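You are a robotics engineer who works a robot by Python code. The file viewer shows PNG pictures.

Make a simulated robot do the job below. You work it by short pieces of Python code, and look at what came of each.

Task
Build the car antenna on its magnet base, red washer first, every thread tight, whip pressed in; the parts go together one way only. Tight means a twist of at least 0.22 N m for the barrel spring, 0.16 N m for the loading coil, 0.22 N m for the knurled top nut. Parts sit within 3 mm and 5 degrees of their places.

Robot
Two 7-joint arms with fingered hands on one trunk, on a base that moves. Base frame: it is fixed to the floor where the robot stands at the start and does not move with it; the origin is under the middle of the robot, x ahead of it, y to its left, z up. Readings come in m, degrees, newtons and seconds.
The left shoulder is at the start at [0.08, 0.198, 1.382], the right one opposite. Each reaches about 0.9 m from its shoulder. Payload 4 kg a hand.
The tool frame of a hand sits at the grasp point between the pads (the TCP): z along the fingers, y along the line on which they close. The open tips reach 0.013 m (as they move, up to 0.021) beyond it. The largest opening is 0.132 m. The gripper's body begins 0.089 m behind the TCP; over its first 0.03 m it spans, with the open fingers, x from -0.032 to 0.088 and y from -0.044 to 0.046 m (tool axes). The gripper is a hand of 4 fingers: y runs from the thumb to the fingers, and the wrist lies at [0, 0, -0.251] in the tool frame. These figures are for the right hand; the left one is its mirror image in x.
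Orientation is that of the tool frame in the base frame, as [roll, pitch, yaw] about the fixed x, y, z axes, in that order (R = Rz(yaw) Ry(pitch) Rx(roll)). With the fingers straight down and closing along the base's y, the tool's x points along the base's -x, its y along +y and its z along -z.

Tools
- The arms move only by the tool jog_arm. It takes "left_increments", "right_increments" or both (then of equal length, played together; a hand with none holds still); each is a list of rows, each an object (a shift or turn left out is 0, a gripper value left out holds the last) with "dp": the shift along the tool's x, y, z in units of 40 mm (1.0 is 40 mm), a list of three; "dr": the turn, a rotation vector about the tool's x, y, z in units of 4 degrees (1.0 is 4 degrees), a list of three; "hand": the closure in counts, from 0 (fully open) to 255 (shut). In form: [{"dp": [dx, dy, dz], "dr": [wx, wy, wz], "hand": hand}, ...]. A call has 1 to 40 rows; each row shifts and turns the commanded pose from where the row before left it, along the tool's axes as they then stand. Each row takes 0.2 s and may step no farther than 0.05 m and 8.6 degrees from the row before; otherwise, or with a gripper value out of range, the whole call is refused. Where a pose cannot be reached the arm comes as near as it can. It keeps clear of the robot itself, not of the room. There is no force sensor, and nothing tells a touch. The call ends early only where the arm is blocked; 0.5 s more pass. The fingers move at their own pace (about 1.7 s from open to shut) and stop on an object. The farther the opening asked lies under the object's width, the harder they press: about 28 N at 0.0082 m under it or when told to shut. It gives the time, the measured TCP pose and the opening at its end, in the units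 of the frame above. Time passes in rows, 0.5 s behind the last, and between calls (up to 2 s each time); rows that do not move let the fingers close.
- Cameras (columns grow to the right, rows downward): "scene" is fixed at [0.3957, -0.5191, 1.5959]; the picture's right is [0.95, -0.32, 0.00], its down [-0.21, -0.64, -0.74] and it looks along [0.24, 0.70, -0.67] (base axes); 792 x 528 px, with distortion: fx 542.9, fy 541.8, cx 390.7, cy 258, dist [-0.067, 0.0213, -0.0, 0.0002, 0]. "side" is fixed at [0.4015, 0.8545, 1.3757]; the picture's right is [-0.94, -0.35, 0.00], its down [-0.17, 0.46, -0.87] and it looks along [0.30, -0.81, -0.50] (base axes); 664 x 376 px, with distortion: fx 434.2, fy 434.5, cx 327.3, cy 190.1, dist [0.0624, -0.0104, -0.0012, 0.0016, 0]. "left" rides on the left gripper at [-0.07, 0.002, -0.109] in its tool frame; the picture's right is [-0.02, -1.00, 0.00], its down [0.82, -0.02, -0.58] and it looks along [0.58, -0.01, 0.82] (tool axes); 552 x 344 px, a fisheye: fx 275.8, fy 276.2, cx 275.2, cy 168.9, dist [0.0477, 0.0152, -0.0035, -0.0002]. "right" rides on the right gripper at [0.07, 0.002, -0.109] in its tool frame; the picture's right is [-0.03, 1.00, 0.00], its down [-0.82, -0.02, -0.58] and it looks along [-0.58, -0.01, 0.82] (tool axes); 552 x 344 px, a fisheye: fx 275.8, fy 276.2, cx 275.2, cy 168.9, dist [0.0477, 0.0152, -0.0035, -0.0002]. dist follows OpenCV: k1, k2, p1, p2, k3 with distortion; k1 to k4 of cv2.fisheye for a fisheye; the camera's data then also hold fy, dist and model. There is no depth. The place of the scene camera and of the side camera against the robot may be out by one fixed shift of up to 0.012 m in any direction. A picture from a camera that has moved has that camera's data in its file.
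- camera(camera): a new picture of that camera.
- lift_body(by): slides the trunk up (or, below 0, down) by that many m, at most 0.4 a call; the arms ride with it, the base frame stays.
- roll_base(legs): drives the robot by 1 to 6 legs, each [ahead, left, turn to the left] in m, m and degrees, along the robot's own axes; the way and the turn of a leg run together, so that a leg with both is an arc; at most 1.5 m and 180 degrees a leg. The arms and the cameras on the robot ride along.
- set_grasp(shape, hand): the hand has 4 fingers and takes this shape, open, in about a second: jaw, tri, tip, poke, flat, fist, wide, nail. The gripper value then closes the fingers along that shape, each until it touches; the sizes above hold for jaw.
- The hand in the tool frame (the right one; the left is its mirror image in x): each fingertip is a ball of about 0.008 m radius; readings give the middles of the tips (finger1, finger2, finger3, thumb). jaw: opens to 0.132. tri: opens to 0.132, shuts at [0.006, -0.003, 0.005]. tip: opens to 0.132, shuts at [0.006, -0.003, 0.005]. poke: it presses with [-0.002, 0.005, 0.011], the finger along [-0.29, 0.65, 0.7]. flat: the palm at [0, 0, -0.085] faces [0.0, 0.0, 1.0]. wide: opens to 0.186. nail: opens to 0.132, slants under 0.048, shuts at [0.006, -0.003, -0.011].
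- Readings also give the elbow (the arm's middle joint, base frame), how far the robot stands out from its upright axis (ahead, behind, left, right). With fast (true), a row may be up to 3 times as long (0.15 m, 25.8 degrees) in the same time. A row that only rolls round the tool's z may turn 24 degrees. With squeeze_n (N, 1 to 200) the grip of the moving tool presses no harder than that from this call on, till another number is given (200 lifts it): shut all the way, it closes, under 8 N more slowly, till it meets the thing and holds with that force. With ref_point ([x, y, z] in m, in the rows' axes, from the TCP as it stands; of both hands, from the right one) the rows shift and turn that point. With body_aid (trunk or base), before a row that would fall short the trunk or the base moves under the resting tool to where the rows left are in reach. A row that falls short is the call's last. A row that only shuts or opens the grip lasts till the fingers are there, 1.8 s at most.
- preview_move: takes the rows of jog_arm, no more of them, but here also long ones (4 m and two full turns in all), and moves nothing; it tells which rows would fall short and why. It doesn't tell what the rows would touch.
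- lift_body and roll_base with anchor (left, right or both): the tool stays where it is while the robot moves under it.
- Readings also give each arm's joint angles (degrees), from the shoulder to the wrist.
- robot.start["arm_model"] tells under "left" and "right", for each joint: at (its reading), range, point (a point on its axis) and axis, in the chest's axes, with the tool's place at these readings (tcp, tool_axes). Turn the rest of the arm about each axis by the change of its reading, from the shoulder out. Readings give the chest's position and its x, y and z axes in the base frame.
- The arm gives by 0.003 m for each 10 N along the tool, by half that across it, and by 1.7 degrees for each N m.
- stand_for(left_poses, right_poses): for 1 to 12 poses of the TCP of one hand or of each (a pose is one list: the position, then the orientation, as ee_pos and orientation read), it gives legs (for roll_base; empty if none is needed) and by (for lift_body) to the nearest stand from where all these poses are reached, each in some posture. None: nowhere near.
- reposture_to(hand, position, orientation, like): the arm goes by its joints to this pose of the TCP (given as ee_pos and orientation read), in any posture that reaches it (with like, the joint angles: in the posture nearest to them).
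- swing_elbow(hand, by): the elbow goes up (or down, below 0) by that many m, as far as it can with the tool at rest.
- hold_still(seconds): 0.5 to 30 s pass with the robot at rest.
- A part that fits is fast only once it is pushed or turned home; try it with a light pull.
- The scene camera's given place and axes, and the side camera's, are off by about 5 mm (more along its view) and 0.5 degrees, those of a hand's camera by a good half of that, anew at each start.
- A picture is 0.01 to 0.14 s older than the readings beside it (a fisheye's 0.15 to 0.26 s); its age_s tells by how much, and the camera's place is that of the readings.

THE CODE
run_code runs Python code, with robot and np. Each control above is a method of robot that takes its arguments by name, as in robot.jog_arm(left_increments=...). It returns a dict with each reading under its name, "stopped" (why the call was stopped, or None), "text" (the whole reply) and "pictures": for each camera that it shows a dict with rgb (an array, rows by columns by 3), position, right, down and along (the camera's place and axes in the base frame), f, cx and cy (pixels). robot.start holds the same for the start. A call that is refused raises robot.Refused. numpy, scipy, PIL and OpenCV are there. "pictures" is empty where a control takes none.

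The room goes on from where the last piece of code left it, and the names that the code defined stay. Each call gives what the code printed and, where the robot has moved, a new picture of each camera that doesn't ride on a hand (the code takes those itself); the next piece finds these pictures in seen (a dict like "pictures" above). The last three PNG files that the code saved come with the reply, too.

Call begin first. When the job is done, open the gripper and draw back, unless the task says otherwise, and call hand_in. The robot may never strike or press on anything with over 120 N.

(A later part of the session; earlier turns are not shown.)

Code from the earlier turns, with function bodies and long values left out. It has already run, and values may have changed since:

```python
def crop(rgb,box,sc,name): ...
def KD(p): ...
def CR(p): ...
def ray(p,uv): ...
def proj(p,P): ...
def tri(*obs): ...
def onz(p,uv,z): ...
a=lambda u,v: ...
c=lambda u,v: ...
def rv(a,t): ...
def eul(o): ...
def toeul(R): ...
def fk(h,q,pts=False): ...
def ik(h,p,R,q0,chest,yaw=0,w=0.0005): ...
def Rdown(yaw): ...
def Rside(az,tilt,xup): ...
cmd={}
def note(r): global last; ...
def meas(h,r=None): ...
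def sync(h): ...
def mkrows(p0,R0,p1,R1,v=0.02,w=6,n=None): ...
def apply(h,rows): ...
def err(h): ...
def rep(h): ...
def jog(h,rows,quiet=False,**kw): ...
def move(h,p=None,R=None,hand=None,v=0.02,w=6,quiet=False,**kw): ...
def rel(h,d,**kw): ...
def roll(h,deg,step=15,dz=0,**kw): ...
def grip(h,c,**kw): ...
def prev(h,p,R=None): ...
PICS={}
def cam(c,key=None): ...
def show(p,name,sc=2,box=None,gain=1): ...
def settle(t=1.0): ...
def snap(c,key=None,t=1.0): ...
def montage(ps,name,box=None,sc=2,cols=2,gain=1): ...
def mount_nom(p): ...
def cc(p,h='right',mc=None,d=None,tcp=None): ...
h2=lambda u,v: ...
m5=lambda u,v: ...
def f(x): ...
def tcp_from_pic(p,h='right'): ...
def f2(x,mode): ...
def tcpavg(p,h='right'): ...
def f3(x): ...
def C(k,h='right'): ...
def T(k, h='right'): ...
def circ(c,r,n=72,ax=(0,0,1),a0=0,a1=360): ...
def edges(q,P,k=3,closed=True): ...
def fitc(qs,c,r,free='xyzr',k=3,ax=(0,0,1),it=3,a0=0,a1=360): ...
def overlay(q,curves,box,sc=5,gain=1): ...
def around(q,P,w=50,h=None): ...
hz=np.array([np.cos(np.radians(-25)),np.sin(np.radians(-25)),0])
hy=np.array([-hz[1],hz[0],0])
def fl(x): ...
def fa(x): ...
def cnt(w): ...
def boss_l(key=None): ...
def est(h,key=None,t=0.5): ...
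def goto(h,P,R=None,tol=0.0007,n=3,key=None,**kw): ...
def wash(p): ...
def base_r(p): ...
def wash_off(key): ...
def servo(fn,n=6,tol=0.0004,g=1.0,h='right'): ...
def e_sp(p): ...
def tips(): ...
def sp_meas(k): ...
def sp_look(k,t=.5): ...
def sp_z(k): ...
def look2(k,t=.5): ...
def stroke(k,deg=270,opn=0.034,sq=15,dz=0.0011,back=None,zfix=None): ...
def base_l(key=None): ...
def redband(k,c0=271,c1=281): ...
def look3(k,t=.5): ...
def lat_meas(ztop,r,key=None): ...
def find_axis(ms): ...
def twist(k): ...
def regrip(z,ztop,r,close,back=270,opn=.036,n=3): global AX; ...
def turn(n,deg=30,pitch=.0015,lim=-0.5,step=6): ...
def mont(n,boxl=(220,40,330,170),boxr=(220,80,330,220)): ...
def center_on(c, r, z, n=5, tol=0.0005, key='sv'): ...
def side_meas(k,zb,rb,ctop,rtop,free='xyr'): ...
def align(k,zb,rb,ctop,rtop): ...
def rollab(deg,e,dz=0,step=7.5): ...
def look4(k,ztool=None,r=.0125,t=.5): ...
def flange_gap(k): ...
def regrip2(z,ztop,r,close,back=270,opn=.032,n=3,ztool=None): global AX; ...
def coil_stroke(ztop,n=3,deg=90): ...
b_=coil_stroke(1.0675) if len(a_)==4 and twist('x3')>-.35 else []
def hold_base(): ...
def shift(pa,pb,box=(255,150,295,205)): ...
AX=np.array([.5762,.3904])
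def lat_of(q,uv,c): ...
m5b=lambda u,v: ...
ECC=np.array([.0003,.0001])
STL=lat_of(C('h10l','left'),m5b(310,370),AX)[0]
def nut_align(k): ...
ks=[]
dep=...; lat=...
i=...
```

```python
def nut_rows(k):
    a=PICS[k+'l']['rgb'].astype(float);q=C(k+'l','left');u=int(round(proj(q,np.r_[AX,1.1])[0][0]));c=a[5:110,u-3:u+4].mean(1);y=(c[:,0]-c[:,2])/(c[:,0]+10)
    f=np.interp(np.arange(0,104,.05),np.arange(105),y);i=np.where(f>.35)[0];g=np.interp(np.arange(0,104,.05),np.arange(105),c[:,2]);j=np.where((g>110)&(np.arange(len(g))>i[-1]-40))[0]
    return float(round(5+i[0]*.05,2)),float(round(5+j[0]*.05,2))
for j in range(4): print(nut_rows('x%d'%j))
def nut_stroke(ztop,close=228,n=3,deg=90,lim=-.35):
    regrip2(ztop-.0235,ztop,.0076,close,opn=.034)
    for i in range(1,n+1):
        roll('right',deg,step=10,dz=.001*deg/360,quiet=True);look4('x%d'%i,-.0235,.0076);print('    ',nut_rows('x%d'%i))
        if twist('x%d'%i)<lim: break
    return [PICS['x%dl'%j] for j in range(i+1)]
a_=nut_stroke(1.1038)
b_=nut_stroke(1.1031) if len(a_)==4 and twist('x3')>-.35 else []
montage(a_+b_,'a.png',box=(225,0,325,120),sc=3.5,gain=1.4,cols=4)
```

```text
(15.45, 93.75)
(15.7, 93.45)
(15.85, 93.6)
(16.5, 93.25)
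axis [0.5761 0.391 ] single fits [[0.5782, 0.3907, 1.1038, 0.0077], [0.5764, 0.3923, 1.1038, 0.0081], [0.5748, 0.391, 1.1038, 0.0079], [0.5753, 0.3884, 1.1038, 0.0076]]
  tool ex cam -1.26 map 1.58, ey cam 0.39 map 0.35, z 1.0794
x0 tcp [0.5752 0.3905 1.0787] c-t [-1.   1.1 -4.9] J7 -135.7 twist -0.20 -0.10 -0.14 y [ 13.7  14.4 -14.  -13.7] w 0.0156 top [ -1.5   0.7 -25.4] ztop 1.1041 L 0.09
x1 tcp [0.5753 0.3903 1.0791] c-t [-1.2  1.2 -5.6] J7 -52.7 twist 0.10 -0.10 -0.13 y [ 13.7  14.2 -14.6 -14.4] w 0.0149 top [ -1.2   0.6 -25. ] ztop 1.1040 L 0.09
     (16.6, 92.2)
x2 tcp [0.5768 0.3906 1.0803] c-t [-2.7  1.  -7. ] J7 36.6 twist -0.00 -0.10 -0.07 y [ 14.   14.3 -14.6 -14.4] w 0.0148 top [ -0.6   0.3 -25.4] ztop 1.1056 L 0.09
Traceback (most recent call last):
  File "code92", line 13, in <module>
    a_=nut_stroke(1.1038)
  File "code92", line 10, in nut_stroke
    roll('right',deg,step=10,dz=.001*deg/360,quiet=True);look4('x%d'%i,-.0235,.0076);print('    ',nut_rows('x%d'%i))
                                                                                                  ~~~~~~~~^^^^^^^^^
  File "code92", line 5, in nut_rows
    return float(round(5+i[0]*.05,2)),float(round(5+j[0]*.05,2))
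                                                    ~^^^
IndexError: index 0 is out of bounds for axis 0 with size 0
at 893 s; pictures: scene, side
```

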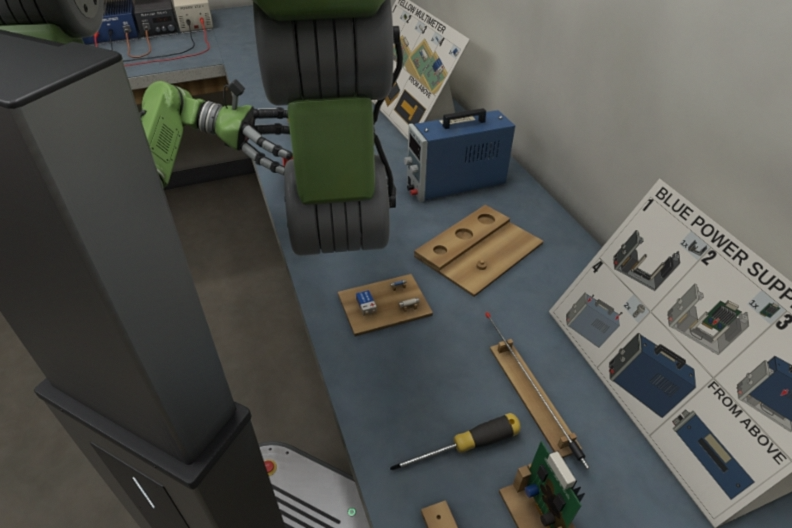

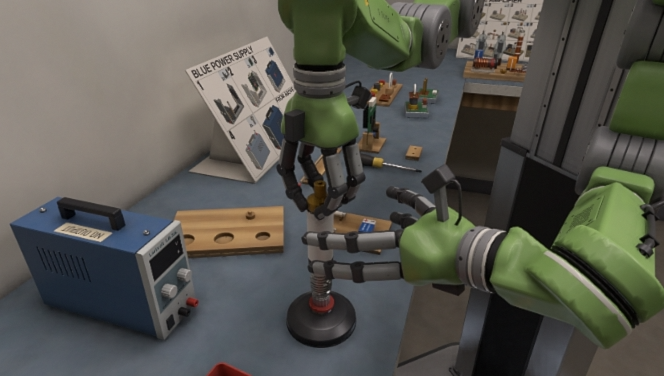

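```python
def nut_rows(k):
    a=PICS[k+'l']['rgb'].astype(float);q=C(k+'l','left');u=int(round(proj(q,np.r_[AX,1.1])[0][0]));c=a[5:110,u-3:u+4].mean(1);y=(c[:,0]-c[:,2])/(c[:,0]+10)
    f=np.interp(np.arange(0,104,.05),np.arange(105),y);i=np.where(f>.35)[0]
    return float(round(5+i[0]*.05,2)) if len(i) else None
roll('right',90,step=10,dz=.00025,quiet=True);look4('x3',-.0235,.0076);print(nut_rows('x3'))
a_=[PICS['x%dl'%j] for j in range(4)]
b_=nut_stroke(1.1035) if twist('x3')>-.35 else []
montage(a_+b_,'a.png',box=(225,0,325,120),sc=3.5,gain=1.4,cols=4)
```

```text
x3 tcp [0.5768 0.3909 1.0798] c-t [-2.6  0.7 -6.8] J7 125.1 twist 0.20 0.10 0.09 y [ 14.   14.3 -14.6 -14.4] w 0.0148 top [ -0.9   0.4 -24.6] ztop 1.1044 L 0.09
18.8
axis [0.5764 0.391 ] single fits [[0.5766, 0.3908, 1.1035, 0.0077], [0.5759, 0.3899, 1.1035, 0.008], [0.575, 0.3918, 1.1035, 0.0079], [0.5759, 0.3893, 1.1035, 0.0076]]
  tool ex cam -1.33 map 0.75, ey cam -0.06 map -0.23, z 1.0796
x0 tcp [0.5766 0.3903 1.0792] c-t [-2.4  1.2 -6.2] J7 -136.5 twist 0.10 0.10 0.18 y [ 12.5  13.  -13.7 -13.6] w 0.0164 top [ -2.   -0.1 -23.7] ztop 1.1028 L 0.09
x1 tcp [0.5755 0.3903 1.0791] c-t [-1.4  1.3 -6.4] J7 -54.3 twist 0.10 0.00 -0.05 y [ 12.5  13.  -12.9 -14.4] w 0.0166 top [  2.   -0.4 -28. ] ztop 1.1071 L 0.09
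     17.8
x2 tcp [0.5759 0.3916 1.0789] c-t [-1.8 -0.1 -6.4] J7 36.0 twist 0.20 -0.00 -0.04 y [ 13.3  12.6 -14.2 -14.4] w 0.0172 top [ -0.6  -0.5 -25.4] ztop 1.1043 L 0.09
     18.5
x3 tcp [0.5764 0.391  1.0783] c-t [-2.2  0.6 -6. ] J7 125.4 twist 0.10 -0.20 -0.09 y [ 13.3  13.2 -14.2 -14.4] w 0.0161 top [ -0.2  -0.2 -25.7] ztop 1.1040 L -0.01
     21.3
at 915 s; pictures: scene, side, a.png
```

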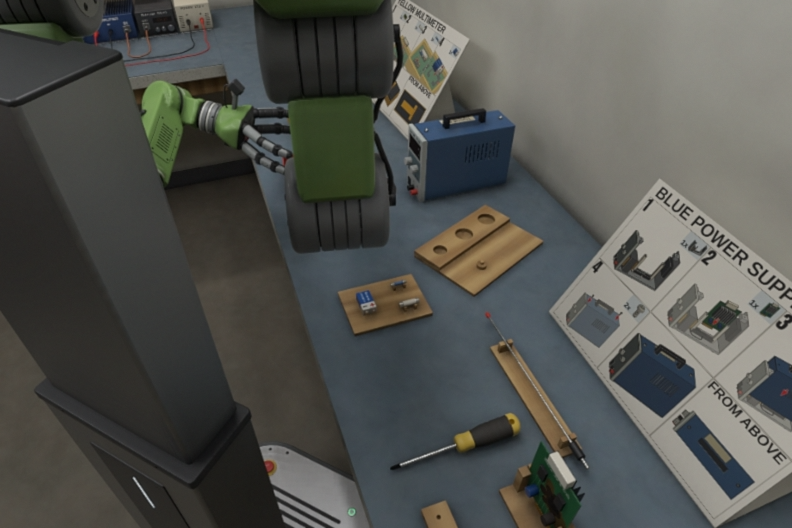

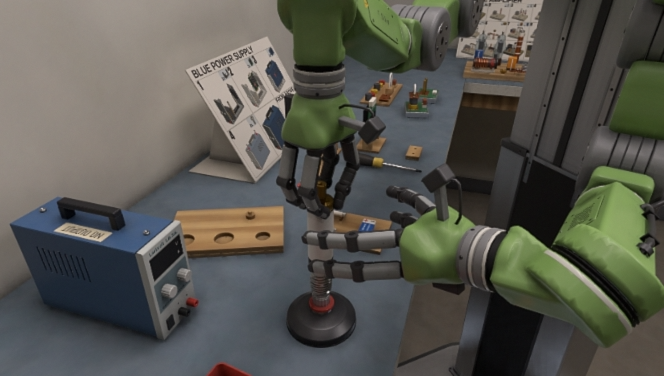

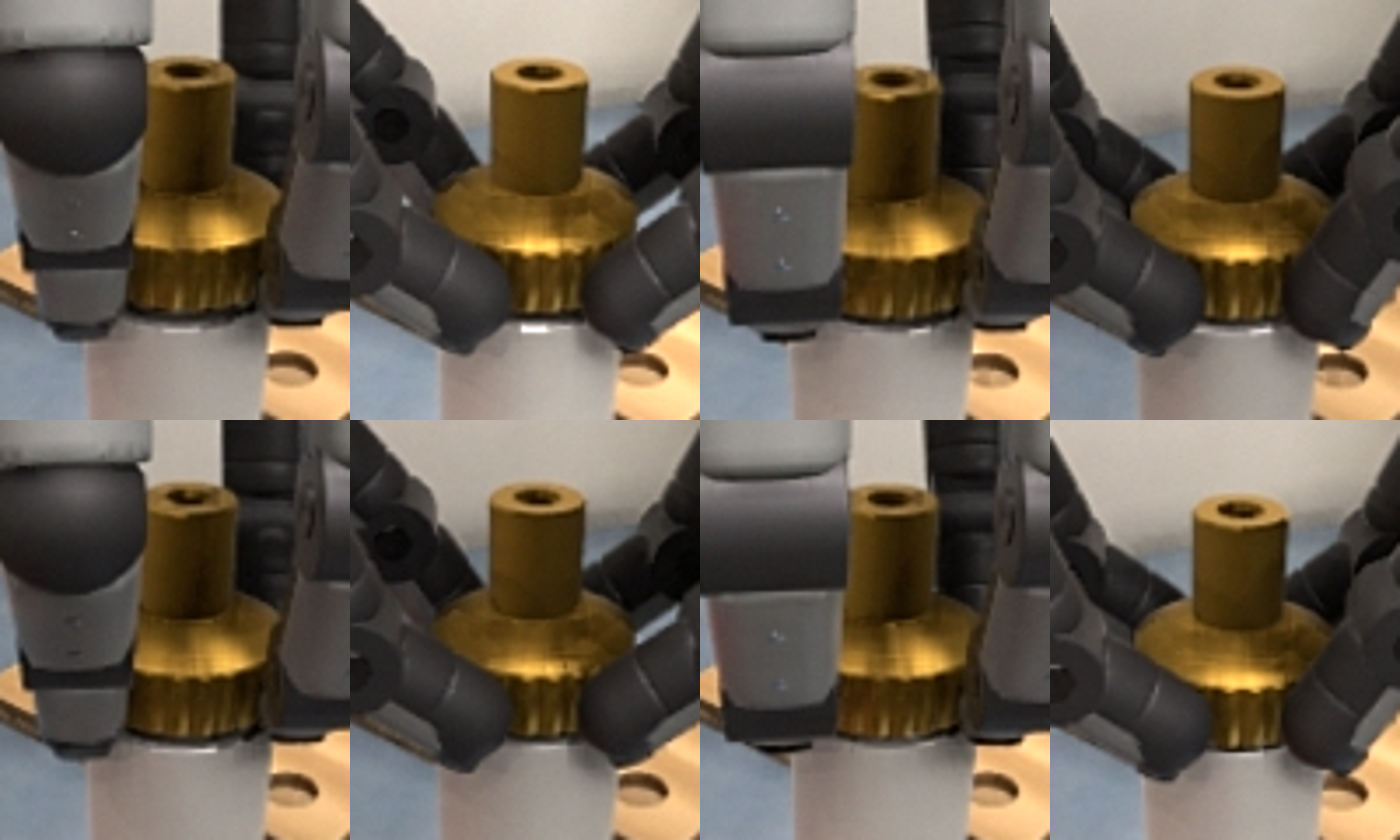

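```python
grip('right',cnt(.034),quiet=True)
ms=[lat_meas(1.103,.0076)];roll('right',-90,step=20,quiet=True);ms.append(lat_meas(1.103,.0076));AX=find_axis(ms)
move('left',np.r_[AX,0.975]-0.07*hz,v=0.012,quiet=True)
hold_base()
regrip2(1.079,1.103,.0076,230,back=180,n=2,opn=.034)
for i in range(1,10):
    roll('right',30,step=6,dz=.00008,quiet=True);look4('x%d'%i,-.024,.0076)
    if twist('x%d'%i)<-.3: break
montage([PICS['x%d'%j] for j in range(i+1)],'a.png',box=(220,70,330,210),sc=2.6,gain=1.6,cols=5)
```

```text
axis [0.5762 0.3901] single fits [[0.5767, 0.3899, 1.103, 0.008], [0.5767, 0.3915, 1.103, 0.0081]]
base ahead 0.4 lat 0.6 z 0.8894 (array([0.5779, 0.3913, 0.8715, 0.0538]), 0.25, 68)
base ahead 0.6 lat -0.5 z 0.8877 (array([0.5765, 0.3905, 0.8715, 0.0538]), 0.23, 69)
[[-0.0172, 0.0532, 0.0052], [0.0184, 0.0573, 0.0035], [0.0183, -0.0579, 0.0033], [-0.0175, -0.0521, 0.0057]] 0.0933
left pos [0.5766 0.3907 0.8884] ori [179.7, 75.1, 154.7] err mm [0.2 0.1 1.8] deg [-0.01 -0.1   0.08] w 0.0933 q [ 16.  -7.  10.  66. 107. -97.  10.] t 932.7
axis [0.5764 0.3906] single fits [[0.5767, 0.3916, 1.103, 0.0081], [0.5757, 0.3909, 1.103, 0.0078], [0.5759, 0.3892, 1.103, 0.0076]]
  tool ex cam -0.87 map 0.81, ey cam 0.08 map 0.03, z 1.0792
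x0 tcp [0.576  0.3899 1.0788] c-t [-1.8  1.7 -6.5] J7 -134.4 twist 0.20 0.20 0.09 y [ 13.6  13.  -11.6 -15.1] w 0.0148 top [ -1.1   0.2 -23.9] ztop 1.1027 L 0.09
x1 tcp [0.5754 0.3912 1.0782] c-t [-1.2  0.4 -6.1] J7 -108.1 twist 0.10 0.00 -0.02 y [ 13.6  12.7 -11.6 -15.1] w 0.0139 top [  2.9   0.5 -28. ] ztop 1.1062 L 0.09
x2 tcp [0.576  0.3902 1.0795] c-t [-1.9  1.3 -7.5] J7 -82.2 twist 0.10 0.10 0.17 y [ 13.6  12.9 -11.6 -14.8] w 0.0151 top [  0.2   0.2 -25.2] ztop 1.1047 L 0.09
x3 tcp [0.5754 0.3903 1.0791] c-t [-1.2  1.2 -7.1] J7 -54.2 twist 0.30 0.30 0.26 y [ 13.6  12.9 -11.6 -14.8] w 0.0151 top [  1.8  -0.  -26.5] ztop 1.1056 L -0.01
x4 tcp [0.5761 0.3907 1.0788] c-t [-1.9  0.9 -6.9] J7 -24.1 twist 0.30 0.30 0.32 y [ 14.2  12.9 -11.6 -14.8] w 0.0151 top [  3.6   0.3 -28.6] ztop 1.1075 L 0.08
x5 tcp [0.5759 0.3918 1.0788] c-t [-1.8 -0.2 -6.9] J7 6.3 twist 0.20 0.20 0.18 y [ 13.5  12.9 -11.6 -13.9] w 0.0152 top [  3.9   0.4 -29.1] ztop 1.1078 L 0.09
x6 tcp [0.5776 0.3906 1.0788] c-t [-3.4  1.  -7. ] J7 35.7 twist 0.30 0.30 0.24 y [ 15.3  14.1 -11.6 -13.4] w 0.0155 top [ -0.7   0.9 -23.9] ztop 1.1026 L 0.09
x7 tcp [0.5775 0.3907 1.0795] c-t [-3.3  0.9 -7.8] J7 66.3 twist 0.00 -0.00 0.08 y [ 13.9  14.1 -11.6 -14.1] w 0.0147 top [  2.7   0.8 -26.9] ztop 1.1063 L 0.09
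x8 tcp [0.5759 0.39   1.0783] c-t [-1.7  1.6 -6.7] J7 94.9 twist 0.20 0.10 0.09 y [ 15.6  14.1 -11.6 -14.1] w 0.0143 top [  0.5   0.8 -24.8] ztop 1.1031 L 0.09
x9 tcp [0.5762 0.3903 1.0785] c-t [-2.   1.2 -6.9] J7 125.9 twist -0.00 0.00 0.06 y [ 13.4  12.4 -11.6 -13.5] w 0.0153 top [  0.2   0.4 -24.6] ztop 1.1031 L 0.09
at 959 s; pictures: scene, side, a.png
```

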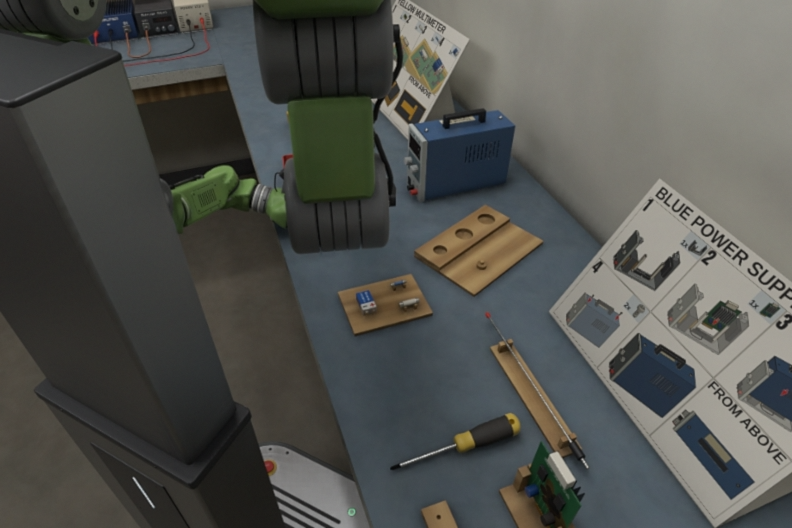

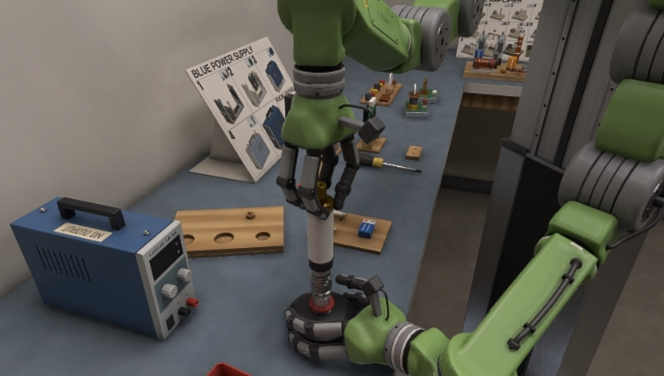

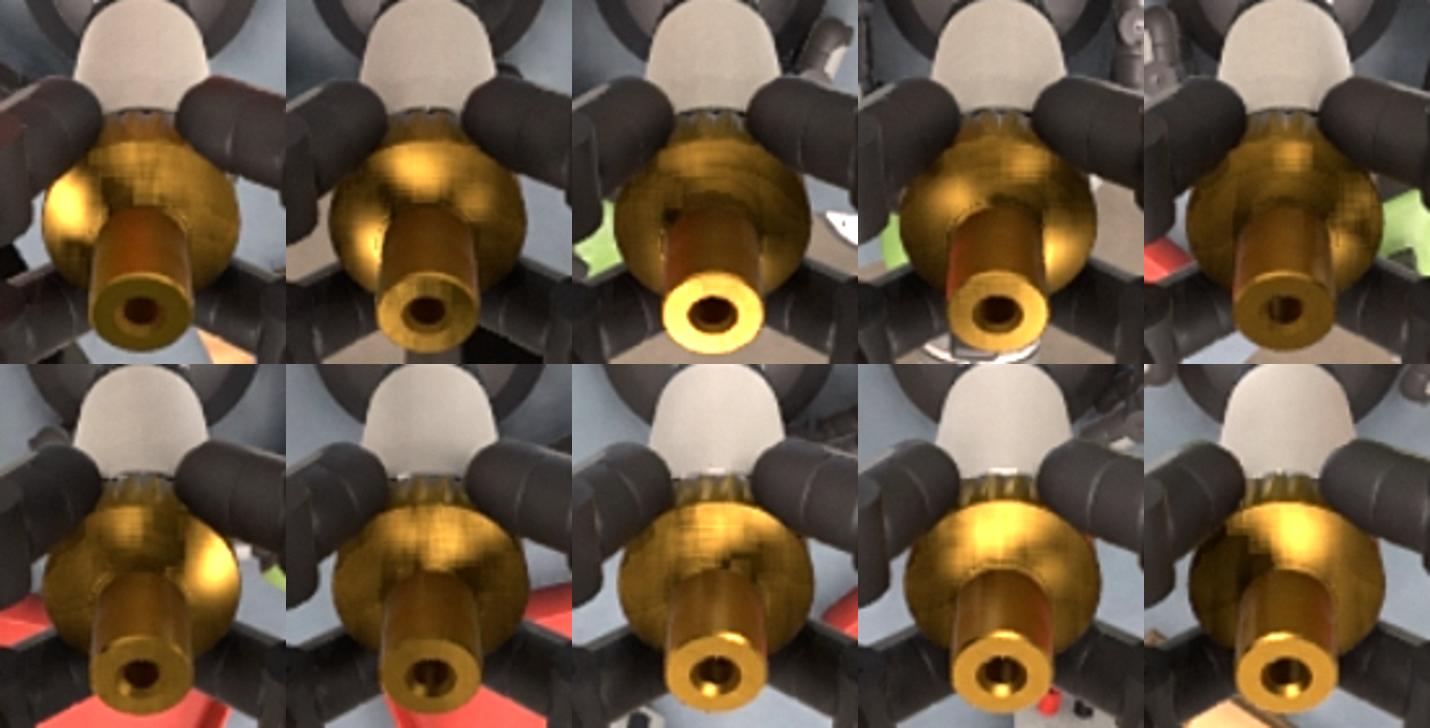

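```python
regrip2(1.079,1.1025,.0076,231,opn=.034)
for i in range(1,10):
    roll('right',30,step=6,dz=.00008,quiet=True);look4('x%d'%i)
    if twist('x%d'%i)<-.2: break
montage([PICS['x%d'%j] for j in range(i+1)],'a.png',box=(220,70,330,210),sc=2.6,gain=1.6,cols=5)
```

```text
axis [0.5755 0.3911] single fits [[0.5766, 0.3908, 1.1025, 0.0076], [0.576, 0.3921, 1.1025, 0.008], [0.575, 0.3912, 1.1025, 0.0078], [0.5747, 0.389, 1.1025, 0.0076]]
  tool ex cam -0.64 map 1.41, ey cam -0.40 map 0.22, z 1.0808
  tool ex cam -0.60 map 1.28, ey cam -0.23 map -0.02, z 1.0778
x0 tcp [0.5753 0.3906 1.078 ] c-t [-1.3  1.4 -7.8] J7 -134.7 twist 0.10 0.10 0.09 y [ 11.4  10.4 -13.5 -12.8] w 0.0187 top [ -1.3  -0.3 -24.4] ztop 1.1025 L 0.19
x1 tcp [0.5751 0.3905 1.078 ] c-t [-1.1  1.4 -7.8] J7 -108.5 twist 0.30 0.20 0.07 y [ 11.4  10.4 -13.5 -12.8] w 0.0183  L 0.09
x2 tcp [0.5762 0.3908 1.0776] c-t [-2.2  1.1 -7.5] J7 -82.6 twist 0.10 0.10 0.02 y [ 11.4  10.4 -13.2 -12.8] w 0.0187  L 0.09
x3 tcp [0.5748 0.3913 1.0775] c-t [-0.8  0.6 -7.4] J7 -52.6 twist -0.20 -0.30 -0.27 y [ 11.4  10.4 -13.2 -12.8] w 0.0186  L 0.00
at 978 s; pictures: scene, side, a.png
```

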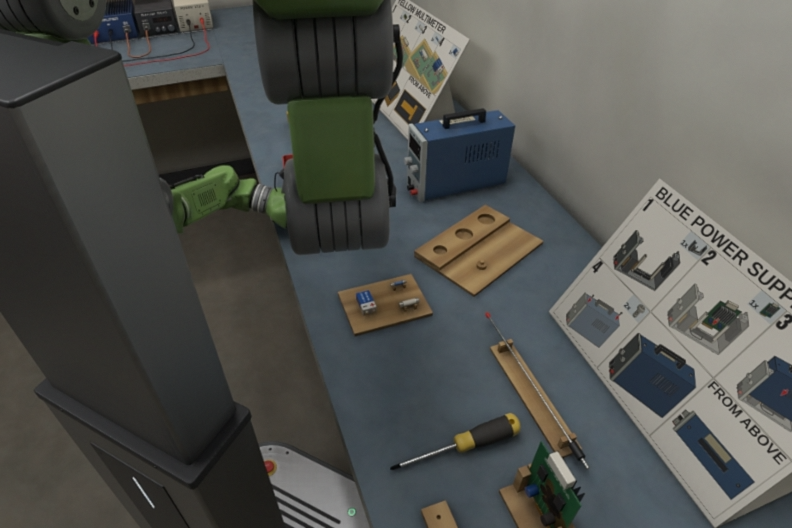

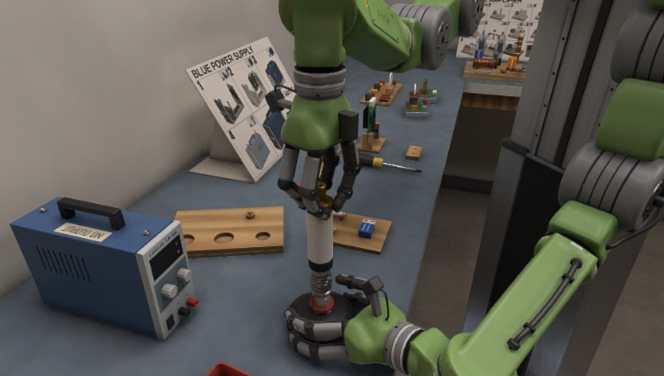

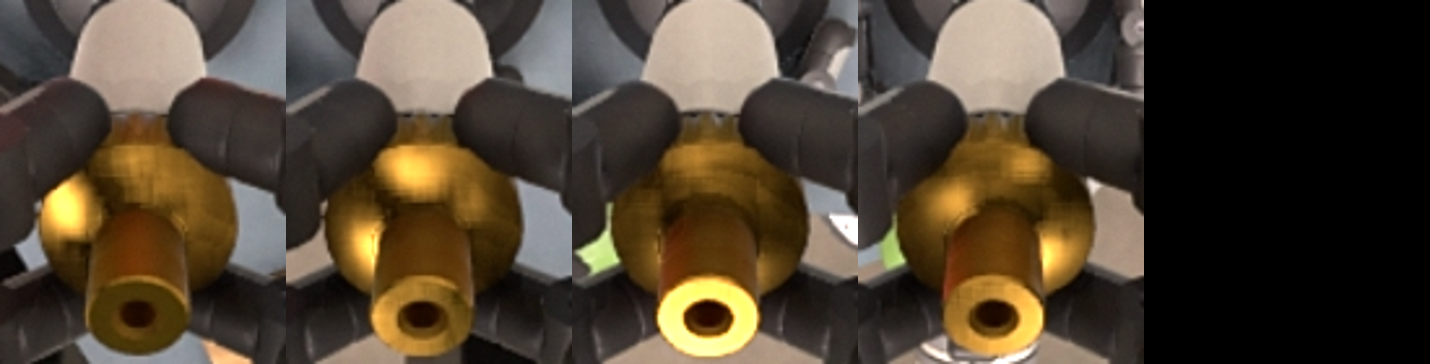

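```python
import inspect
look4('y0',1.0775-1.102,.0076);print('tw',twist('y0'))
for i in range(1,4):
    roll('right',5,quiet=True);look4('y%d'%i,1.0775-1.102,.0076);tw=twist('y%d'%i);print('tw',tw)
    if tw<-0.6: break
show(PICS['y%d'%i],'a.png',2);show(PICS['y%dl'%i],'b.png',2)
```

```text
y0 tcp [0.5749 0.3913 1.0774] c-t [-0.9  0.6 -7.4] J7 -52.7 twist -0.30 -0.30 -0.30 y [ 11.4  10.4 -13.2 -12.8] w 0.0186 top [  5.2  -1.  -32.1] ztop 1.1096 L 0.00
tw -0.3015326539232323
y1 tcp [0.5746 0.3919 1.0776] c-t [-0.6  0.  -7.6] J7 -48.3 twist 0.10 0.00 -0.01 y [ 11.4  10.4 -13.2 -12.8] w 0.0181 top [  2.2  -0.7 -27.7] ztop 1.1053 L 0.10
tw -0.00669083145235713
y2 tcp [0.5752 0.3918 1.0773] c-t [-1.2  0.2 -7.3] J7 -42.4 twist -0.20 -0.20 -0.28 y [ 11.4  10.4 -13.2 -12.8] w 0.018 top [  3.1  -0.5 -28.9] ztop 1.1062 L 0.20
tw -0.23890520257903128
y3 tcp [0.5754 0.3921 1.0775] c-t [-1.4 -0.2 -7.5] J7 -37.9 twist 0.10 0.10 -0.02 y [ 11.4  10.4 -13.2 -12.8] w 0.0176 top [  3.5  -0.4 -29.3] ztop 1.1068 L 0.20
tw 0.04034305117869298
at 982 s; pictures: scene, side, a.png, b.png
```

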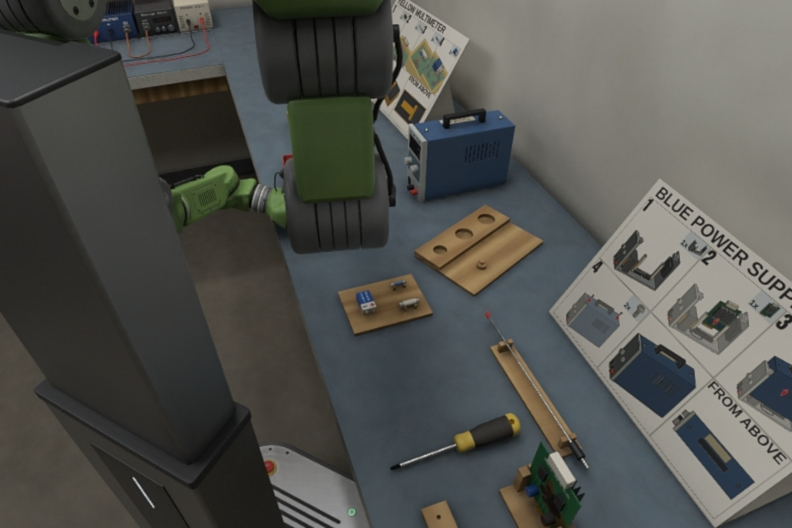

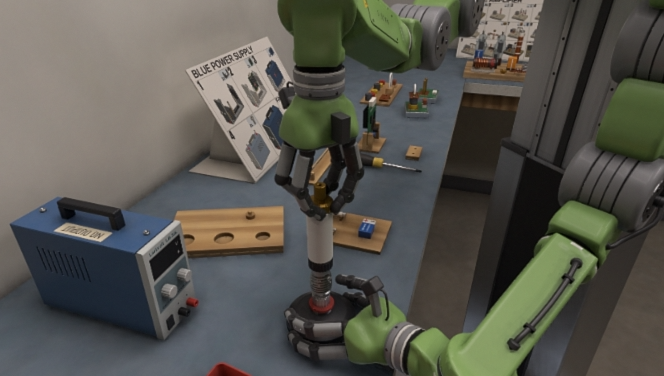

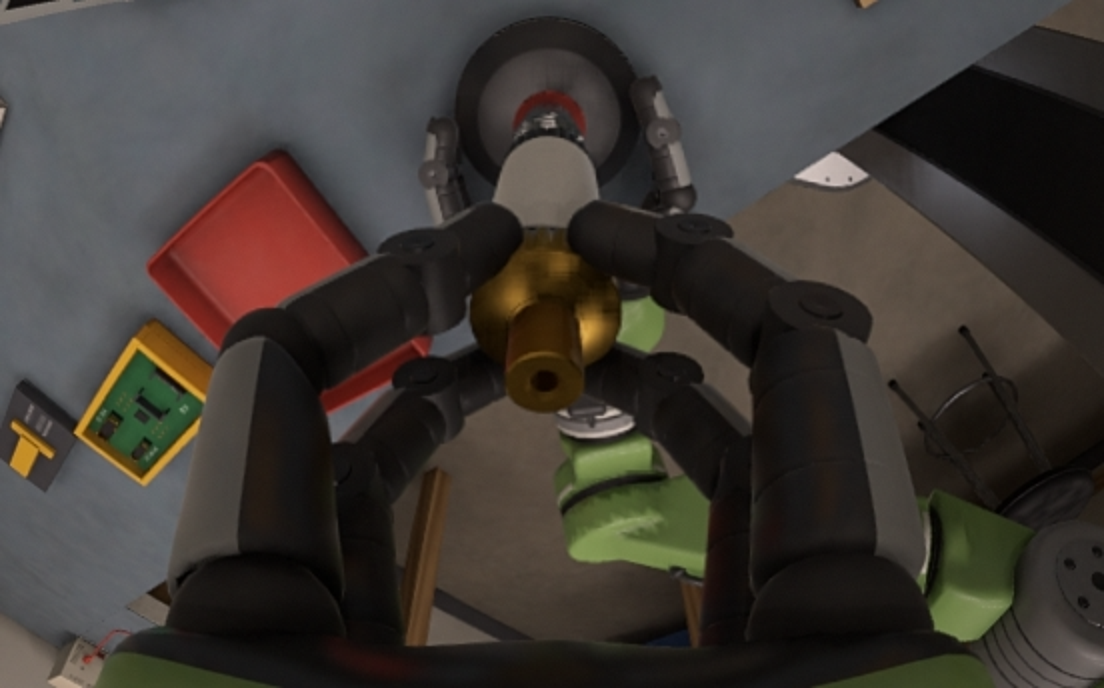

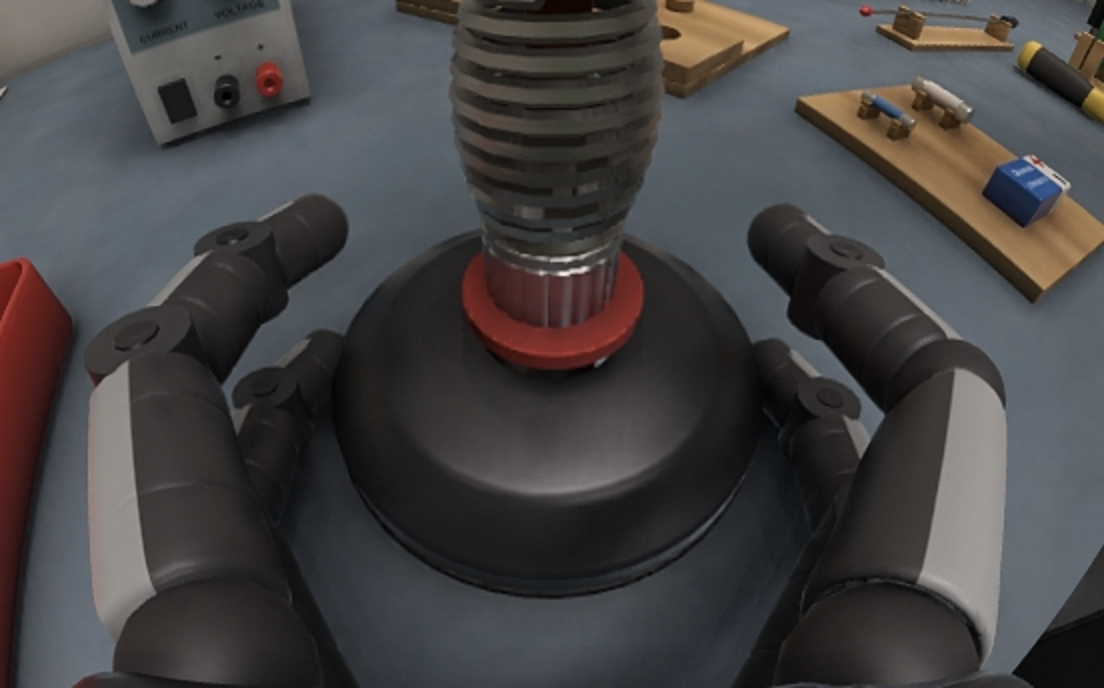

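```python
for i in range(4,16):
    roll('right',10,quiet=True);look4('y%d'%i);tw=twist('y%d'%i);print('tw %.2f'%tw)
    if tw<-0.5: break
show(PICS['y%d'%i],'a.png',2);show(PICS['y%dl'%i],'b.png',2)
```

```text
y4 tcp [0.5755 0.3924 1.0774] c-t [-1.5 -0.5 -7.3] J7 -27.9 twist 0.00 -0.10 -0.01 y [ 11.4  10.4 -13.2 -12.9] w 0.018  L 0.30
tw -0.05
y5 tcp [0.5759 0.3918 1.0773] c-t [-1.9  0.2 -7.3] J7 -16.9 twist -0.00 0.00 -0.07 y [ 11.4  10.4 -13.2 -12.9] w 0.018  L 0.11
tw -0.03
y6 tcp [0.5753 0.3918 1.0774] c-t [-1.3  0.1 -7.4] J7 -8.2 twist 0.20 0.10 0.19 y [ 11.4  10.4 -13.2 -12.9] w 0.018  L 0.10
tw 0.14
y7 tcp [0.575  0.3909 1.078 ] c-t [-1.  1. -8.] J7 1.6 twist -0.30 -0.20 -0.19 y [ 11.4  10.4 -13.2 -12.9] w 0.018  L 0.19
tw -0.20
y8 tcp [0.5753 0.3903 1.0776] c-t [-1.3  1.7 -7.6] J7 12.7 twist 0.10 0.10 0.11 y [ 11.4  10.4 -13.2 -12.6] w 0.0183  L 0.19
tw 0.10
y9 tcp [0.5755 0.3911 1.0777] c-t [-1.5  0.9 -7.7] J7 20.7 twist -0.20 -0.30 -0.24 y [ 11.4  10.4 -13.2 -12.6] w 0.0183  L 0.08
tw -0.27
y10 tcp [0.5748 0.3923 1.0777] c-t [-0.8 -0.4 -7.6] J7 31.5 twist 0.10 0.00 0.00 y [ 11.4  10.4 -13.2 -12.6] w 0.0183  L 0.19
tw 0.00
y11 tcp [0.5758 0.3913 1.0772] c-t [-1.8  0.6 -7.2] J7 42.9 twist -0.10 -0.20 -0.20 y [ 11.4  10.4 -13.2 -12.6] w 0.0183  L 0.28
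tw -0.20
y12 tcp [0.5764 0.3909 1.0775] c-t [-2.4  1.  -7.5] J7 51.1 twist 0.00 -0.10 -0.01 y [ 11.4  10.4 -13.2 -13.7] w 0.0184  L 0.08
tw -0.06
y13 tcp [0.5749 0.3925 1.0773] c-t [-0.9 -0.5 -7.3] J7 62.6 twist 0.00 0.00 -0.07 y [ 11.4  10.4 -13.2 -13.7] w 0.0184  L 0.08
tw -0.04
y14 tcp [0.575  0.3922 1.0774] c-t [-1.  -0.3 -7.4] J7 73.3 twist -0.10 0.00 -0.09 y [ 11.4  10.4 -13.2 -13.7] w 0.0184  L 0.19
tw -0.04
y15 tcp [0.5753 0.3924 1.0771] c-t [-1.3 -0.4 -7.1] J7 81.7 twist 0.20 0.20 0.10 y [ 11.4  10.4 -13.2 -13.7] w 0.0184  L 0.19
tw 0.15
at 997 s; pictures: scene, side, a.png, b.png
```

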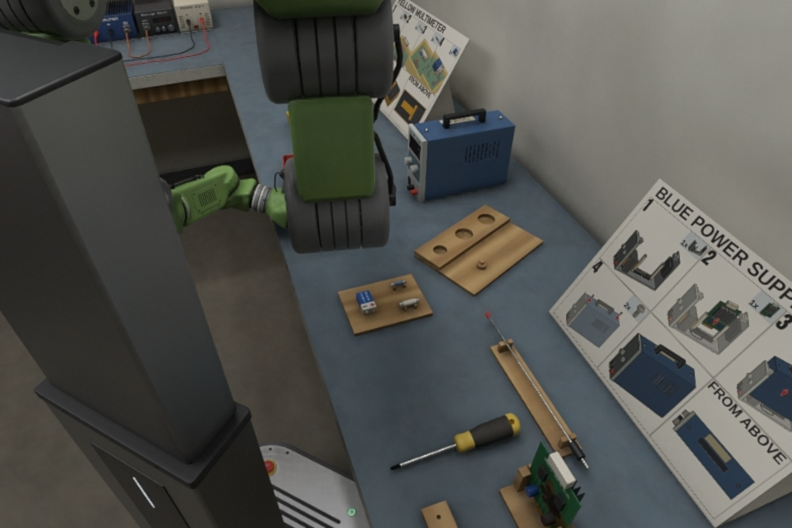

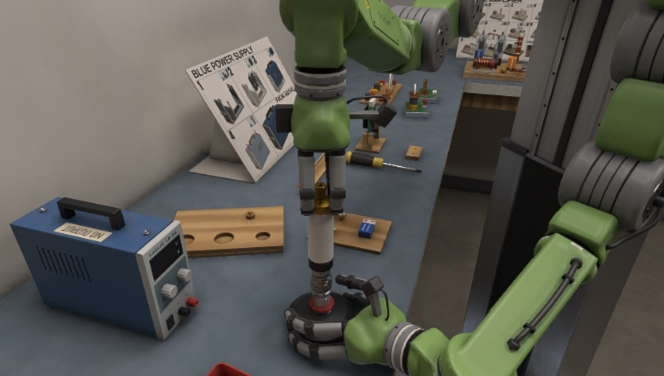

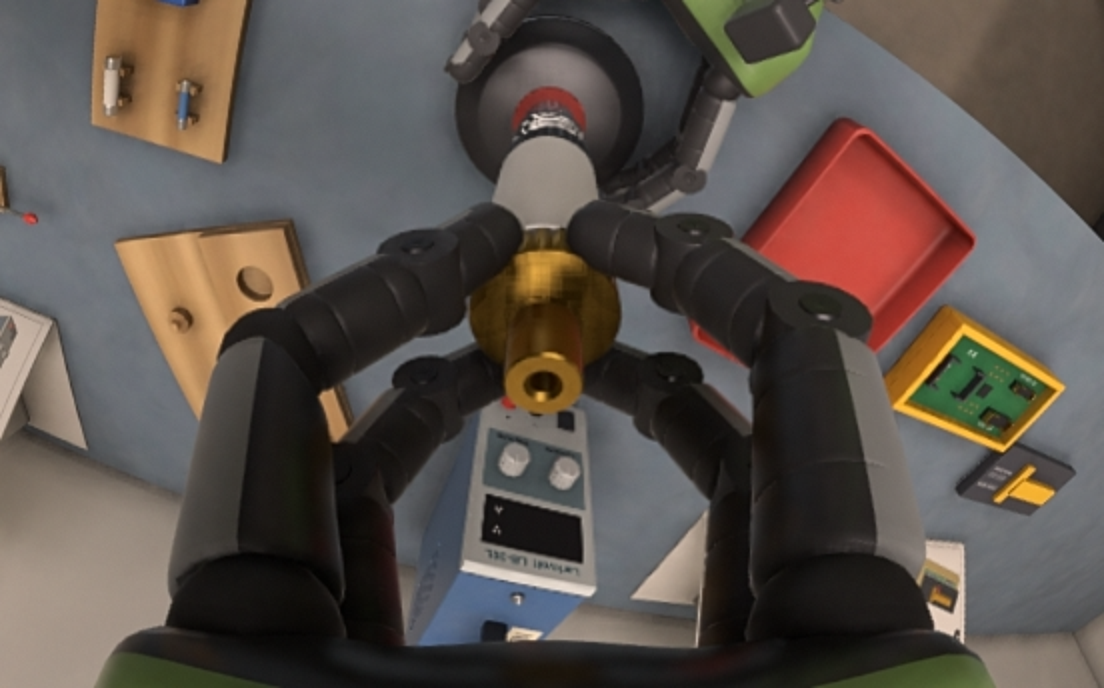

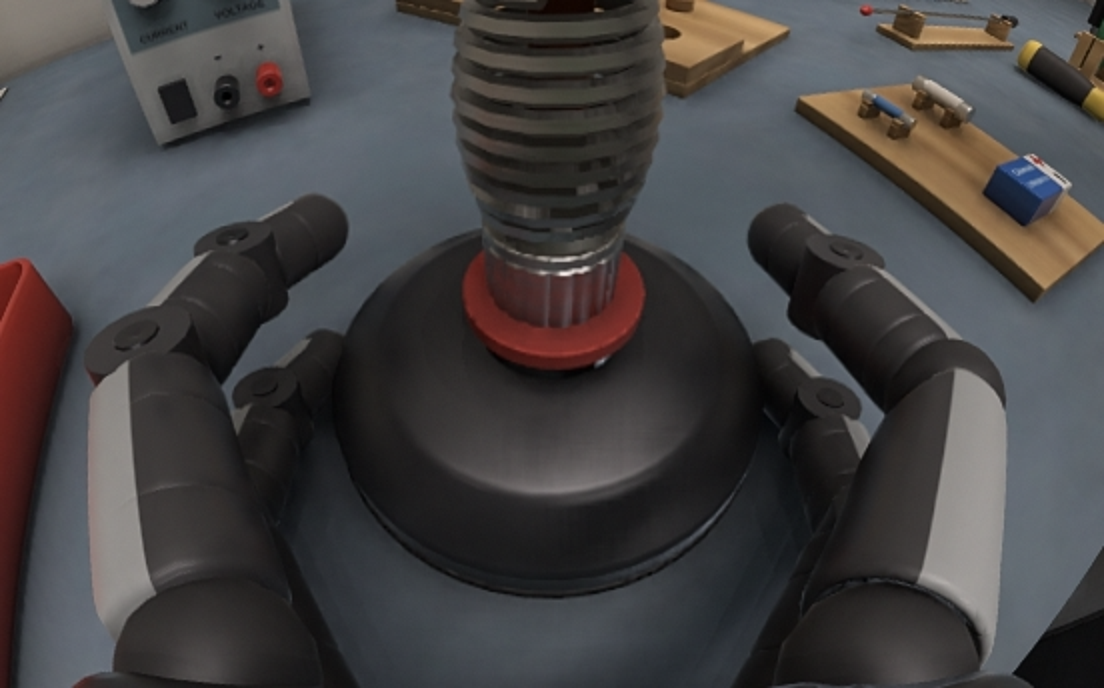

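```python
for i in range(16,22):
    roll('right',10,quiet=True);look4('y%d'%i);tw=twist('y%d'%i);print('tw %.2f'%tw)
    if tw<-0.5: break
from PIL import Image
ks=['y%d'%j for j in range(0,i+1,2)]
ims=[np.array(Image.fromarray(np.clip(PICS[k]['rgb'][95:215,230:320]*1.6,0,255).astype(np.uint8)).resize((360,480),Image.BICUBIC)) for k in ks]
while len(ims)%4: ims.append(ims[0]*0)
Image.fromarray(np.vstack([np.hstack(ims[j:j+4]) for j in range(0,len(ims),4)])).save('a.png')
```

```text
y16 tcp [0.5754 0.3924 1.0772] c-t [-1.4 -0.5 -7.2] J7 91.5 twist -0.10 -0.30 -0.26 y [ 11.4  10.4 -13.2 -13.7] w 0.0184  L -0.01
tw -0.28
y17 tcp [0.5753 0.3925 1.0774] c-t [-1.3 -0.6 -7.3] J7 102.8 twist 0.20 0.00 -0.04 y [ 11.4  10.4 -13.2 -13.7] w 0.0183  L 0.18
tw -0.02
y18 tcp [0.5755 0.3928 1.0772] c-t [-1.5 -0.9 -7.1] J7 110.8 twist -0.10 -0.10 -0.08 y [ 11.4  10.4 -13.2 -13.7] w 0.0184  L 0.17
tw -0.09
y19 tcp [0.577  0.3906 1.0778] c-t [-3.   1.3 -7.8] J7 121.1 twist 0.10 0.10 -0.02 y [ 11.4  10.4 -13.2 -13.7] w 0.0183  L -0.03
tw 0.04
y20 tcp [0.5769 0.3903 1.077 ] c-t [-2.9  1.6 -6.9] J7 130.8 twist -0.30 -0.10 -0.16 y [ 11.4  10.4 -13.2 -13.7] w 0.0183  L 0.08
tw -0.13
y21 tcp [0.5764 0.3908 1.0774] c-t [-2.4  1.1 -7.4] J7 139.1 twist -0.10 -0.10 -0.14 y [ 11.4  10.4 -13.2 -13.7] w 0.0184  L 0.08
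tw -0.12
at 1004 s; pictures: scene, side, a.png
```

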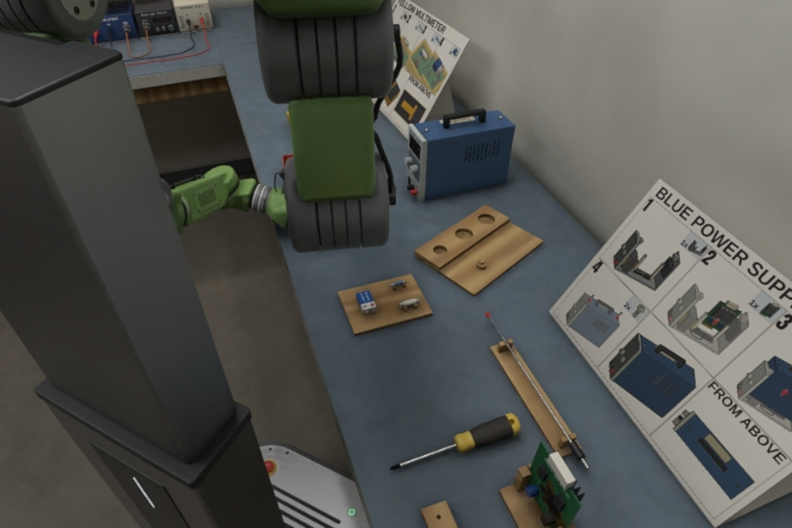

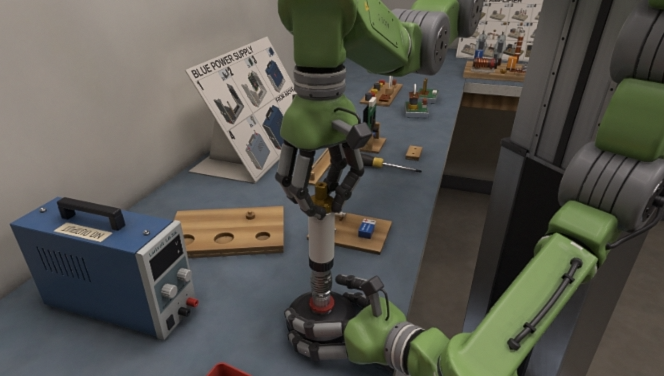

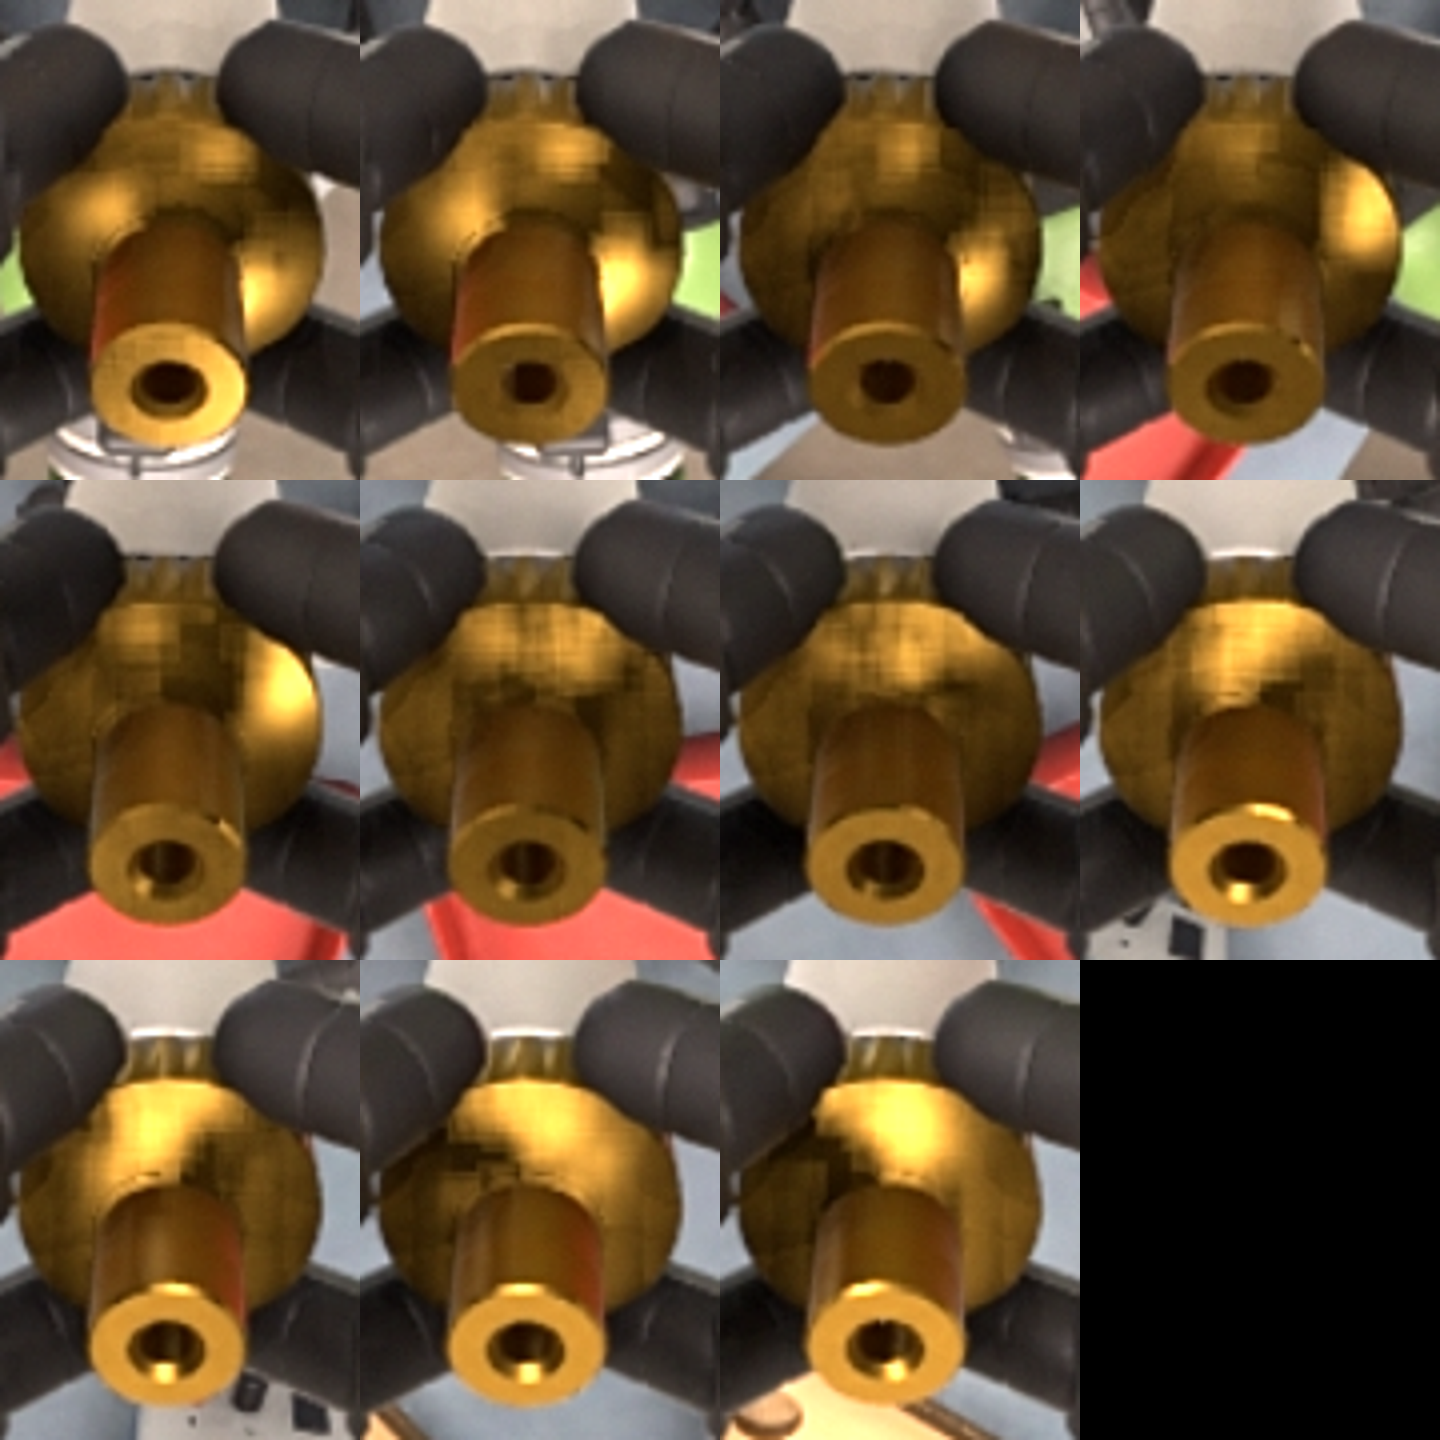

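```python
regrip2(1.079,1.102,.0076,231,opn=.034)
montage([PICS[k] for k in ['y0l','y10l','y21l','x0l']],'a.png',(200,0,360,200),4,cols=2,gain=1.5)
show(PICS['x0'],'b.png',2)
```

```text
axis [0.575  0.3915] single fits [[0.5763, 0.3905, 1.102, 0.008], [0.5747, 0.3922, 1.102, 0.0079], [0.5747, 0.3918, 1.102, 0.008], [0.5746, 0.3897, 1.102, 0.0077]]
  tool ex cam -1.50 map 0.65, ey cam -0.30 map -1.22, z 1.0764
  tool ex cam -0.63 map 0.38, ey cam 0.81 map 0.22, z 1.0797
  tool ex cam -0.12 map 1.21, ey cam -0.37 map -1.25, z 1.0795
x0 tcp [0.5752 0.3903 1.0782] c-t [-1.2  1.1 -6.8] J7 -120.2 twist 0.10 0.20 0.21 y [ 12.6  11.  -11.7 -14.3] w 0.0186 top [ -0.7  -0.4 -22.7] ztop 1.1009 L 0.09
at 1018 s; pictures: scene, side, a.png, b.png
```

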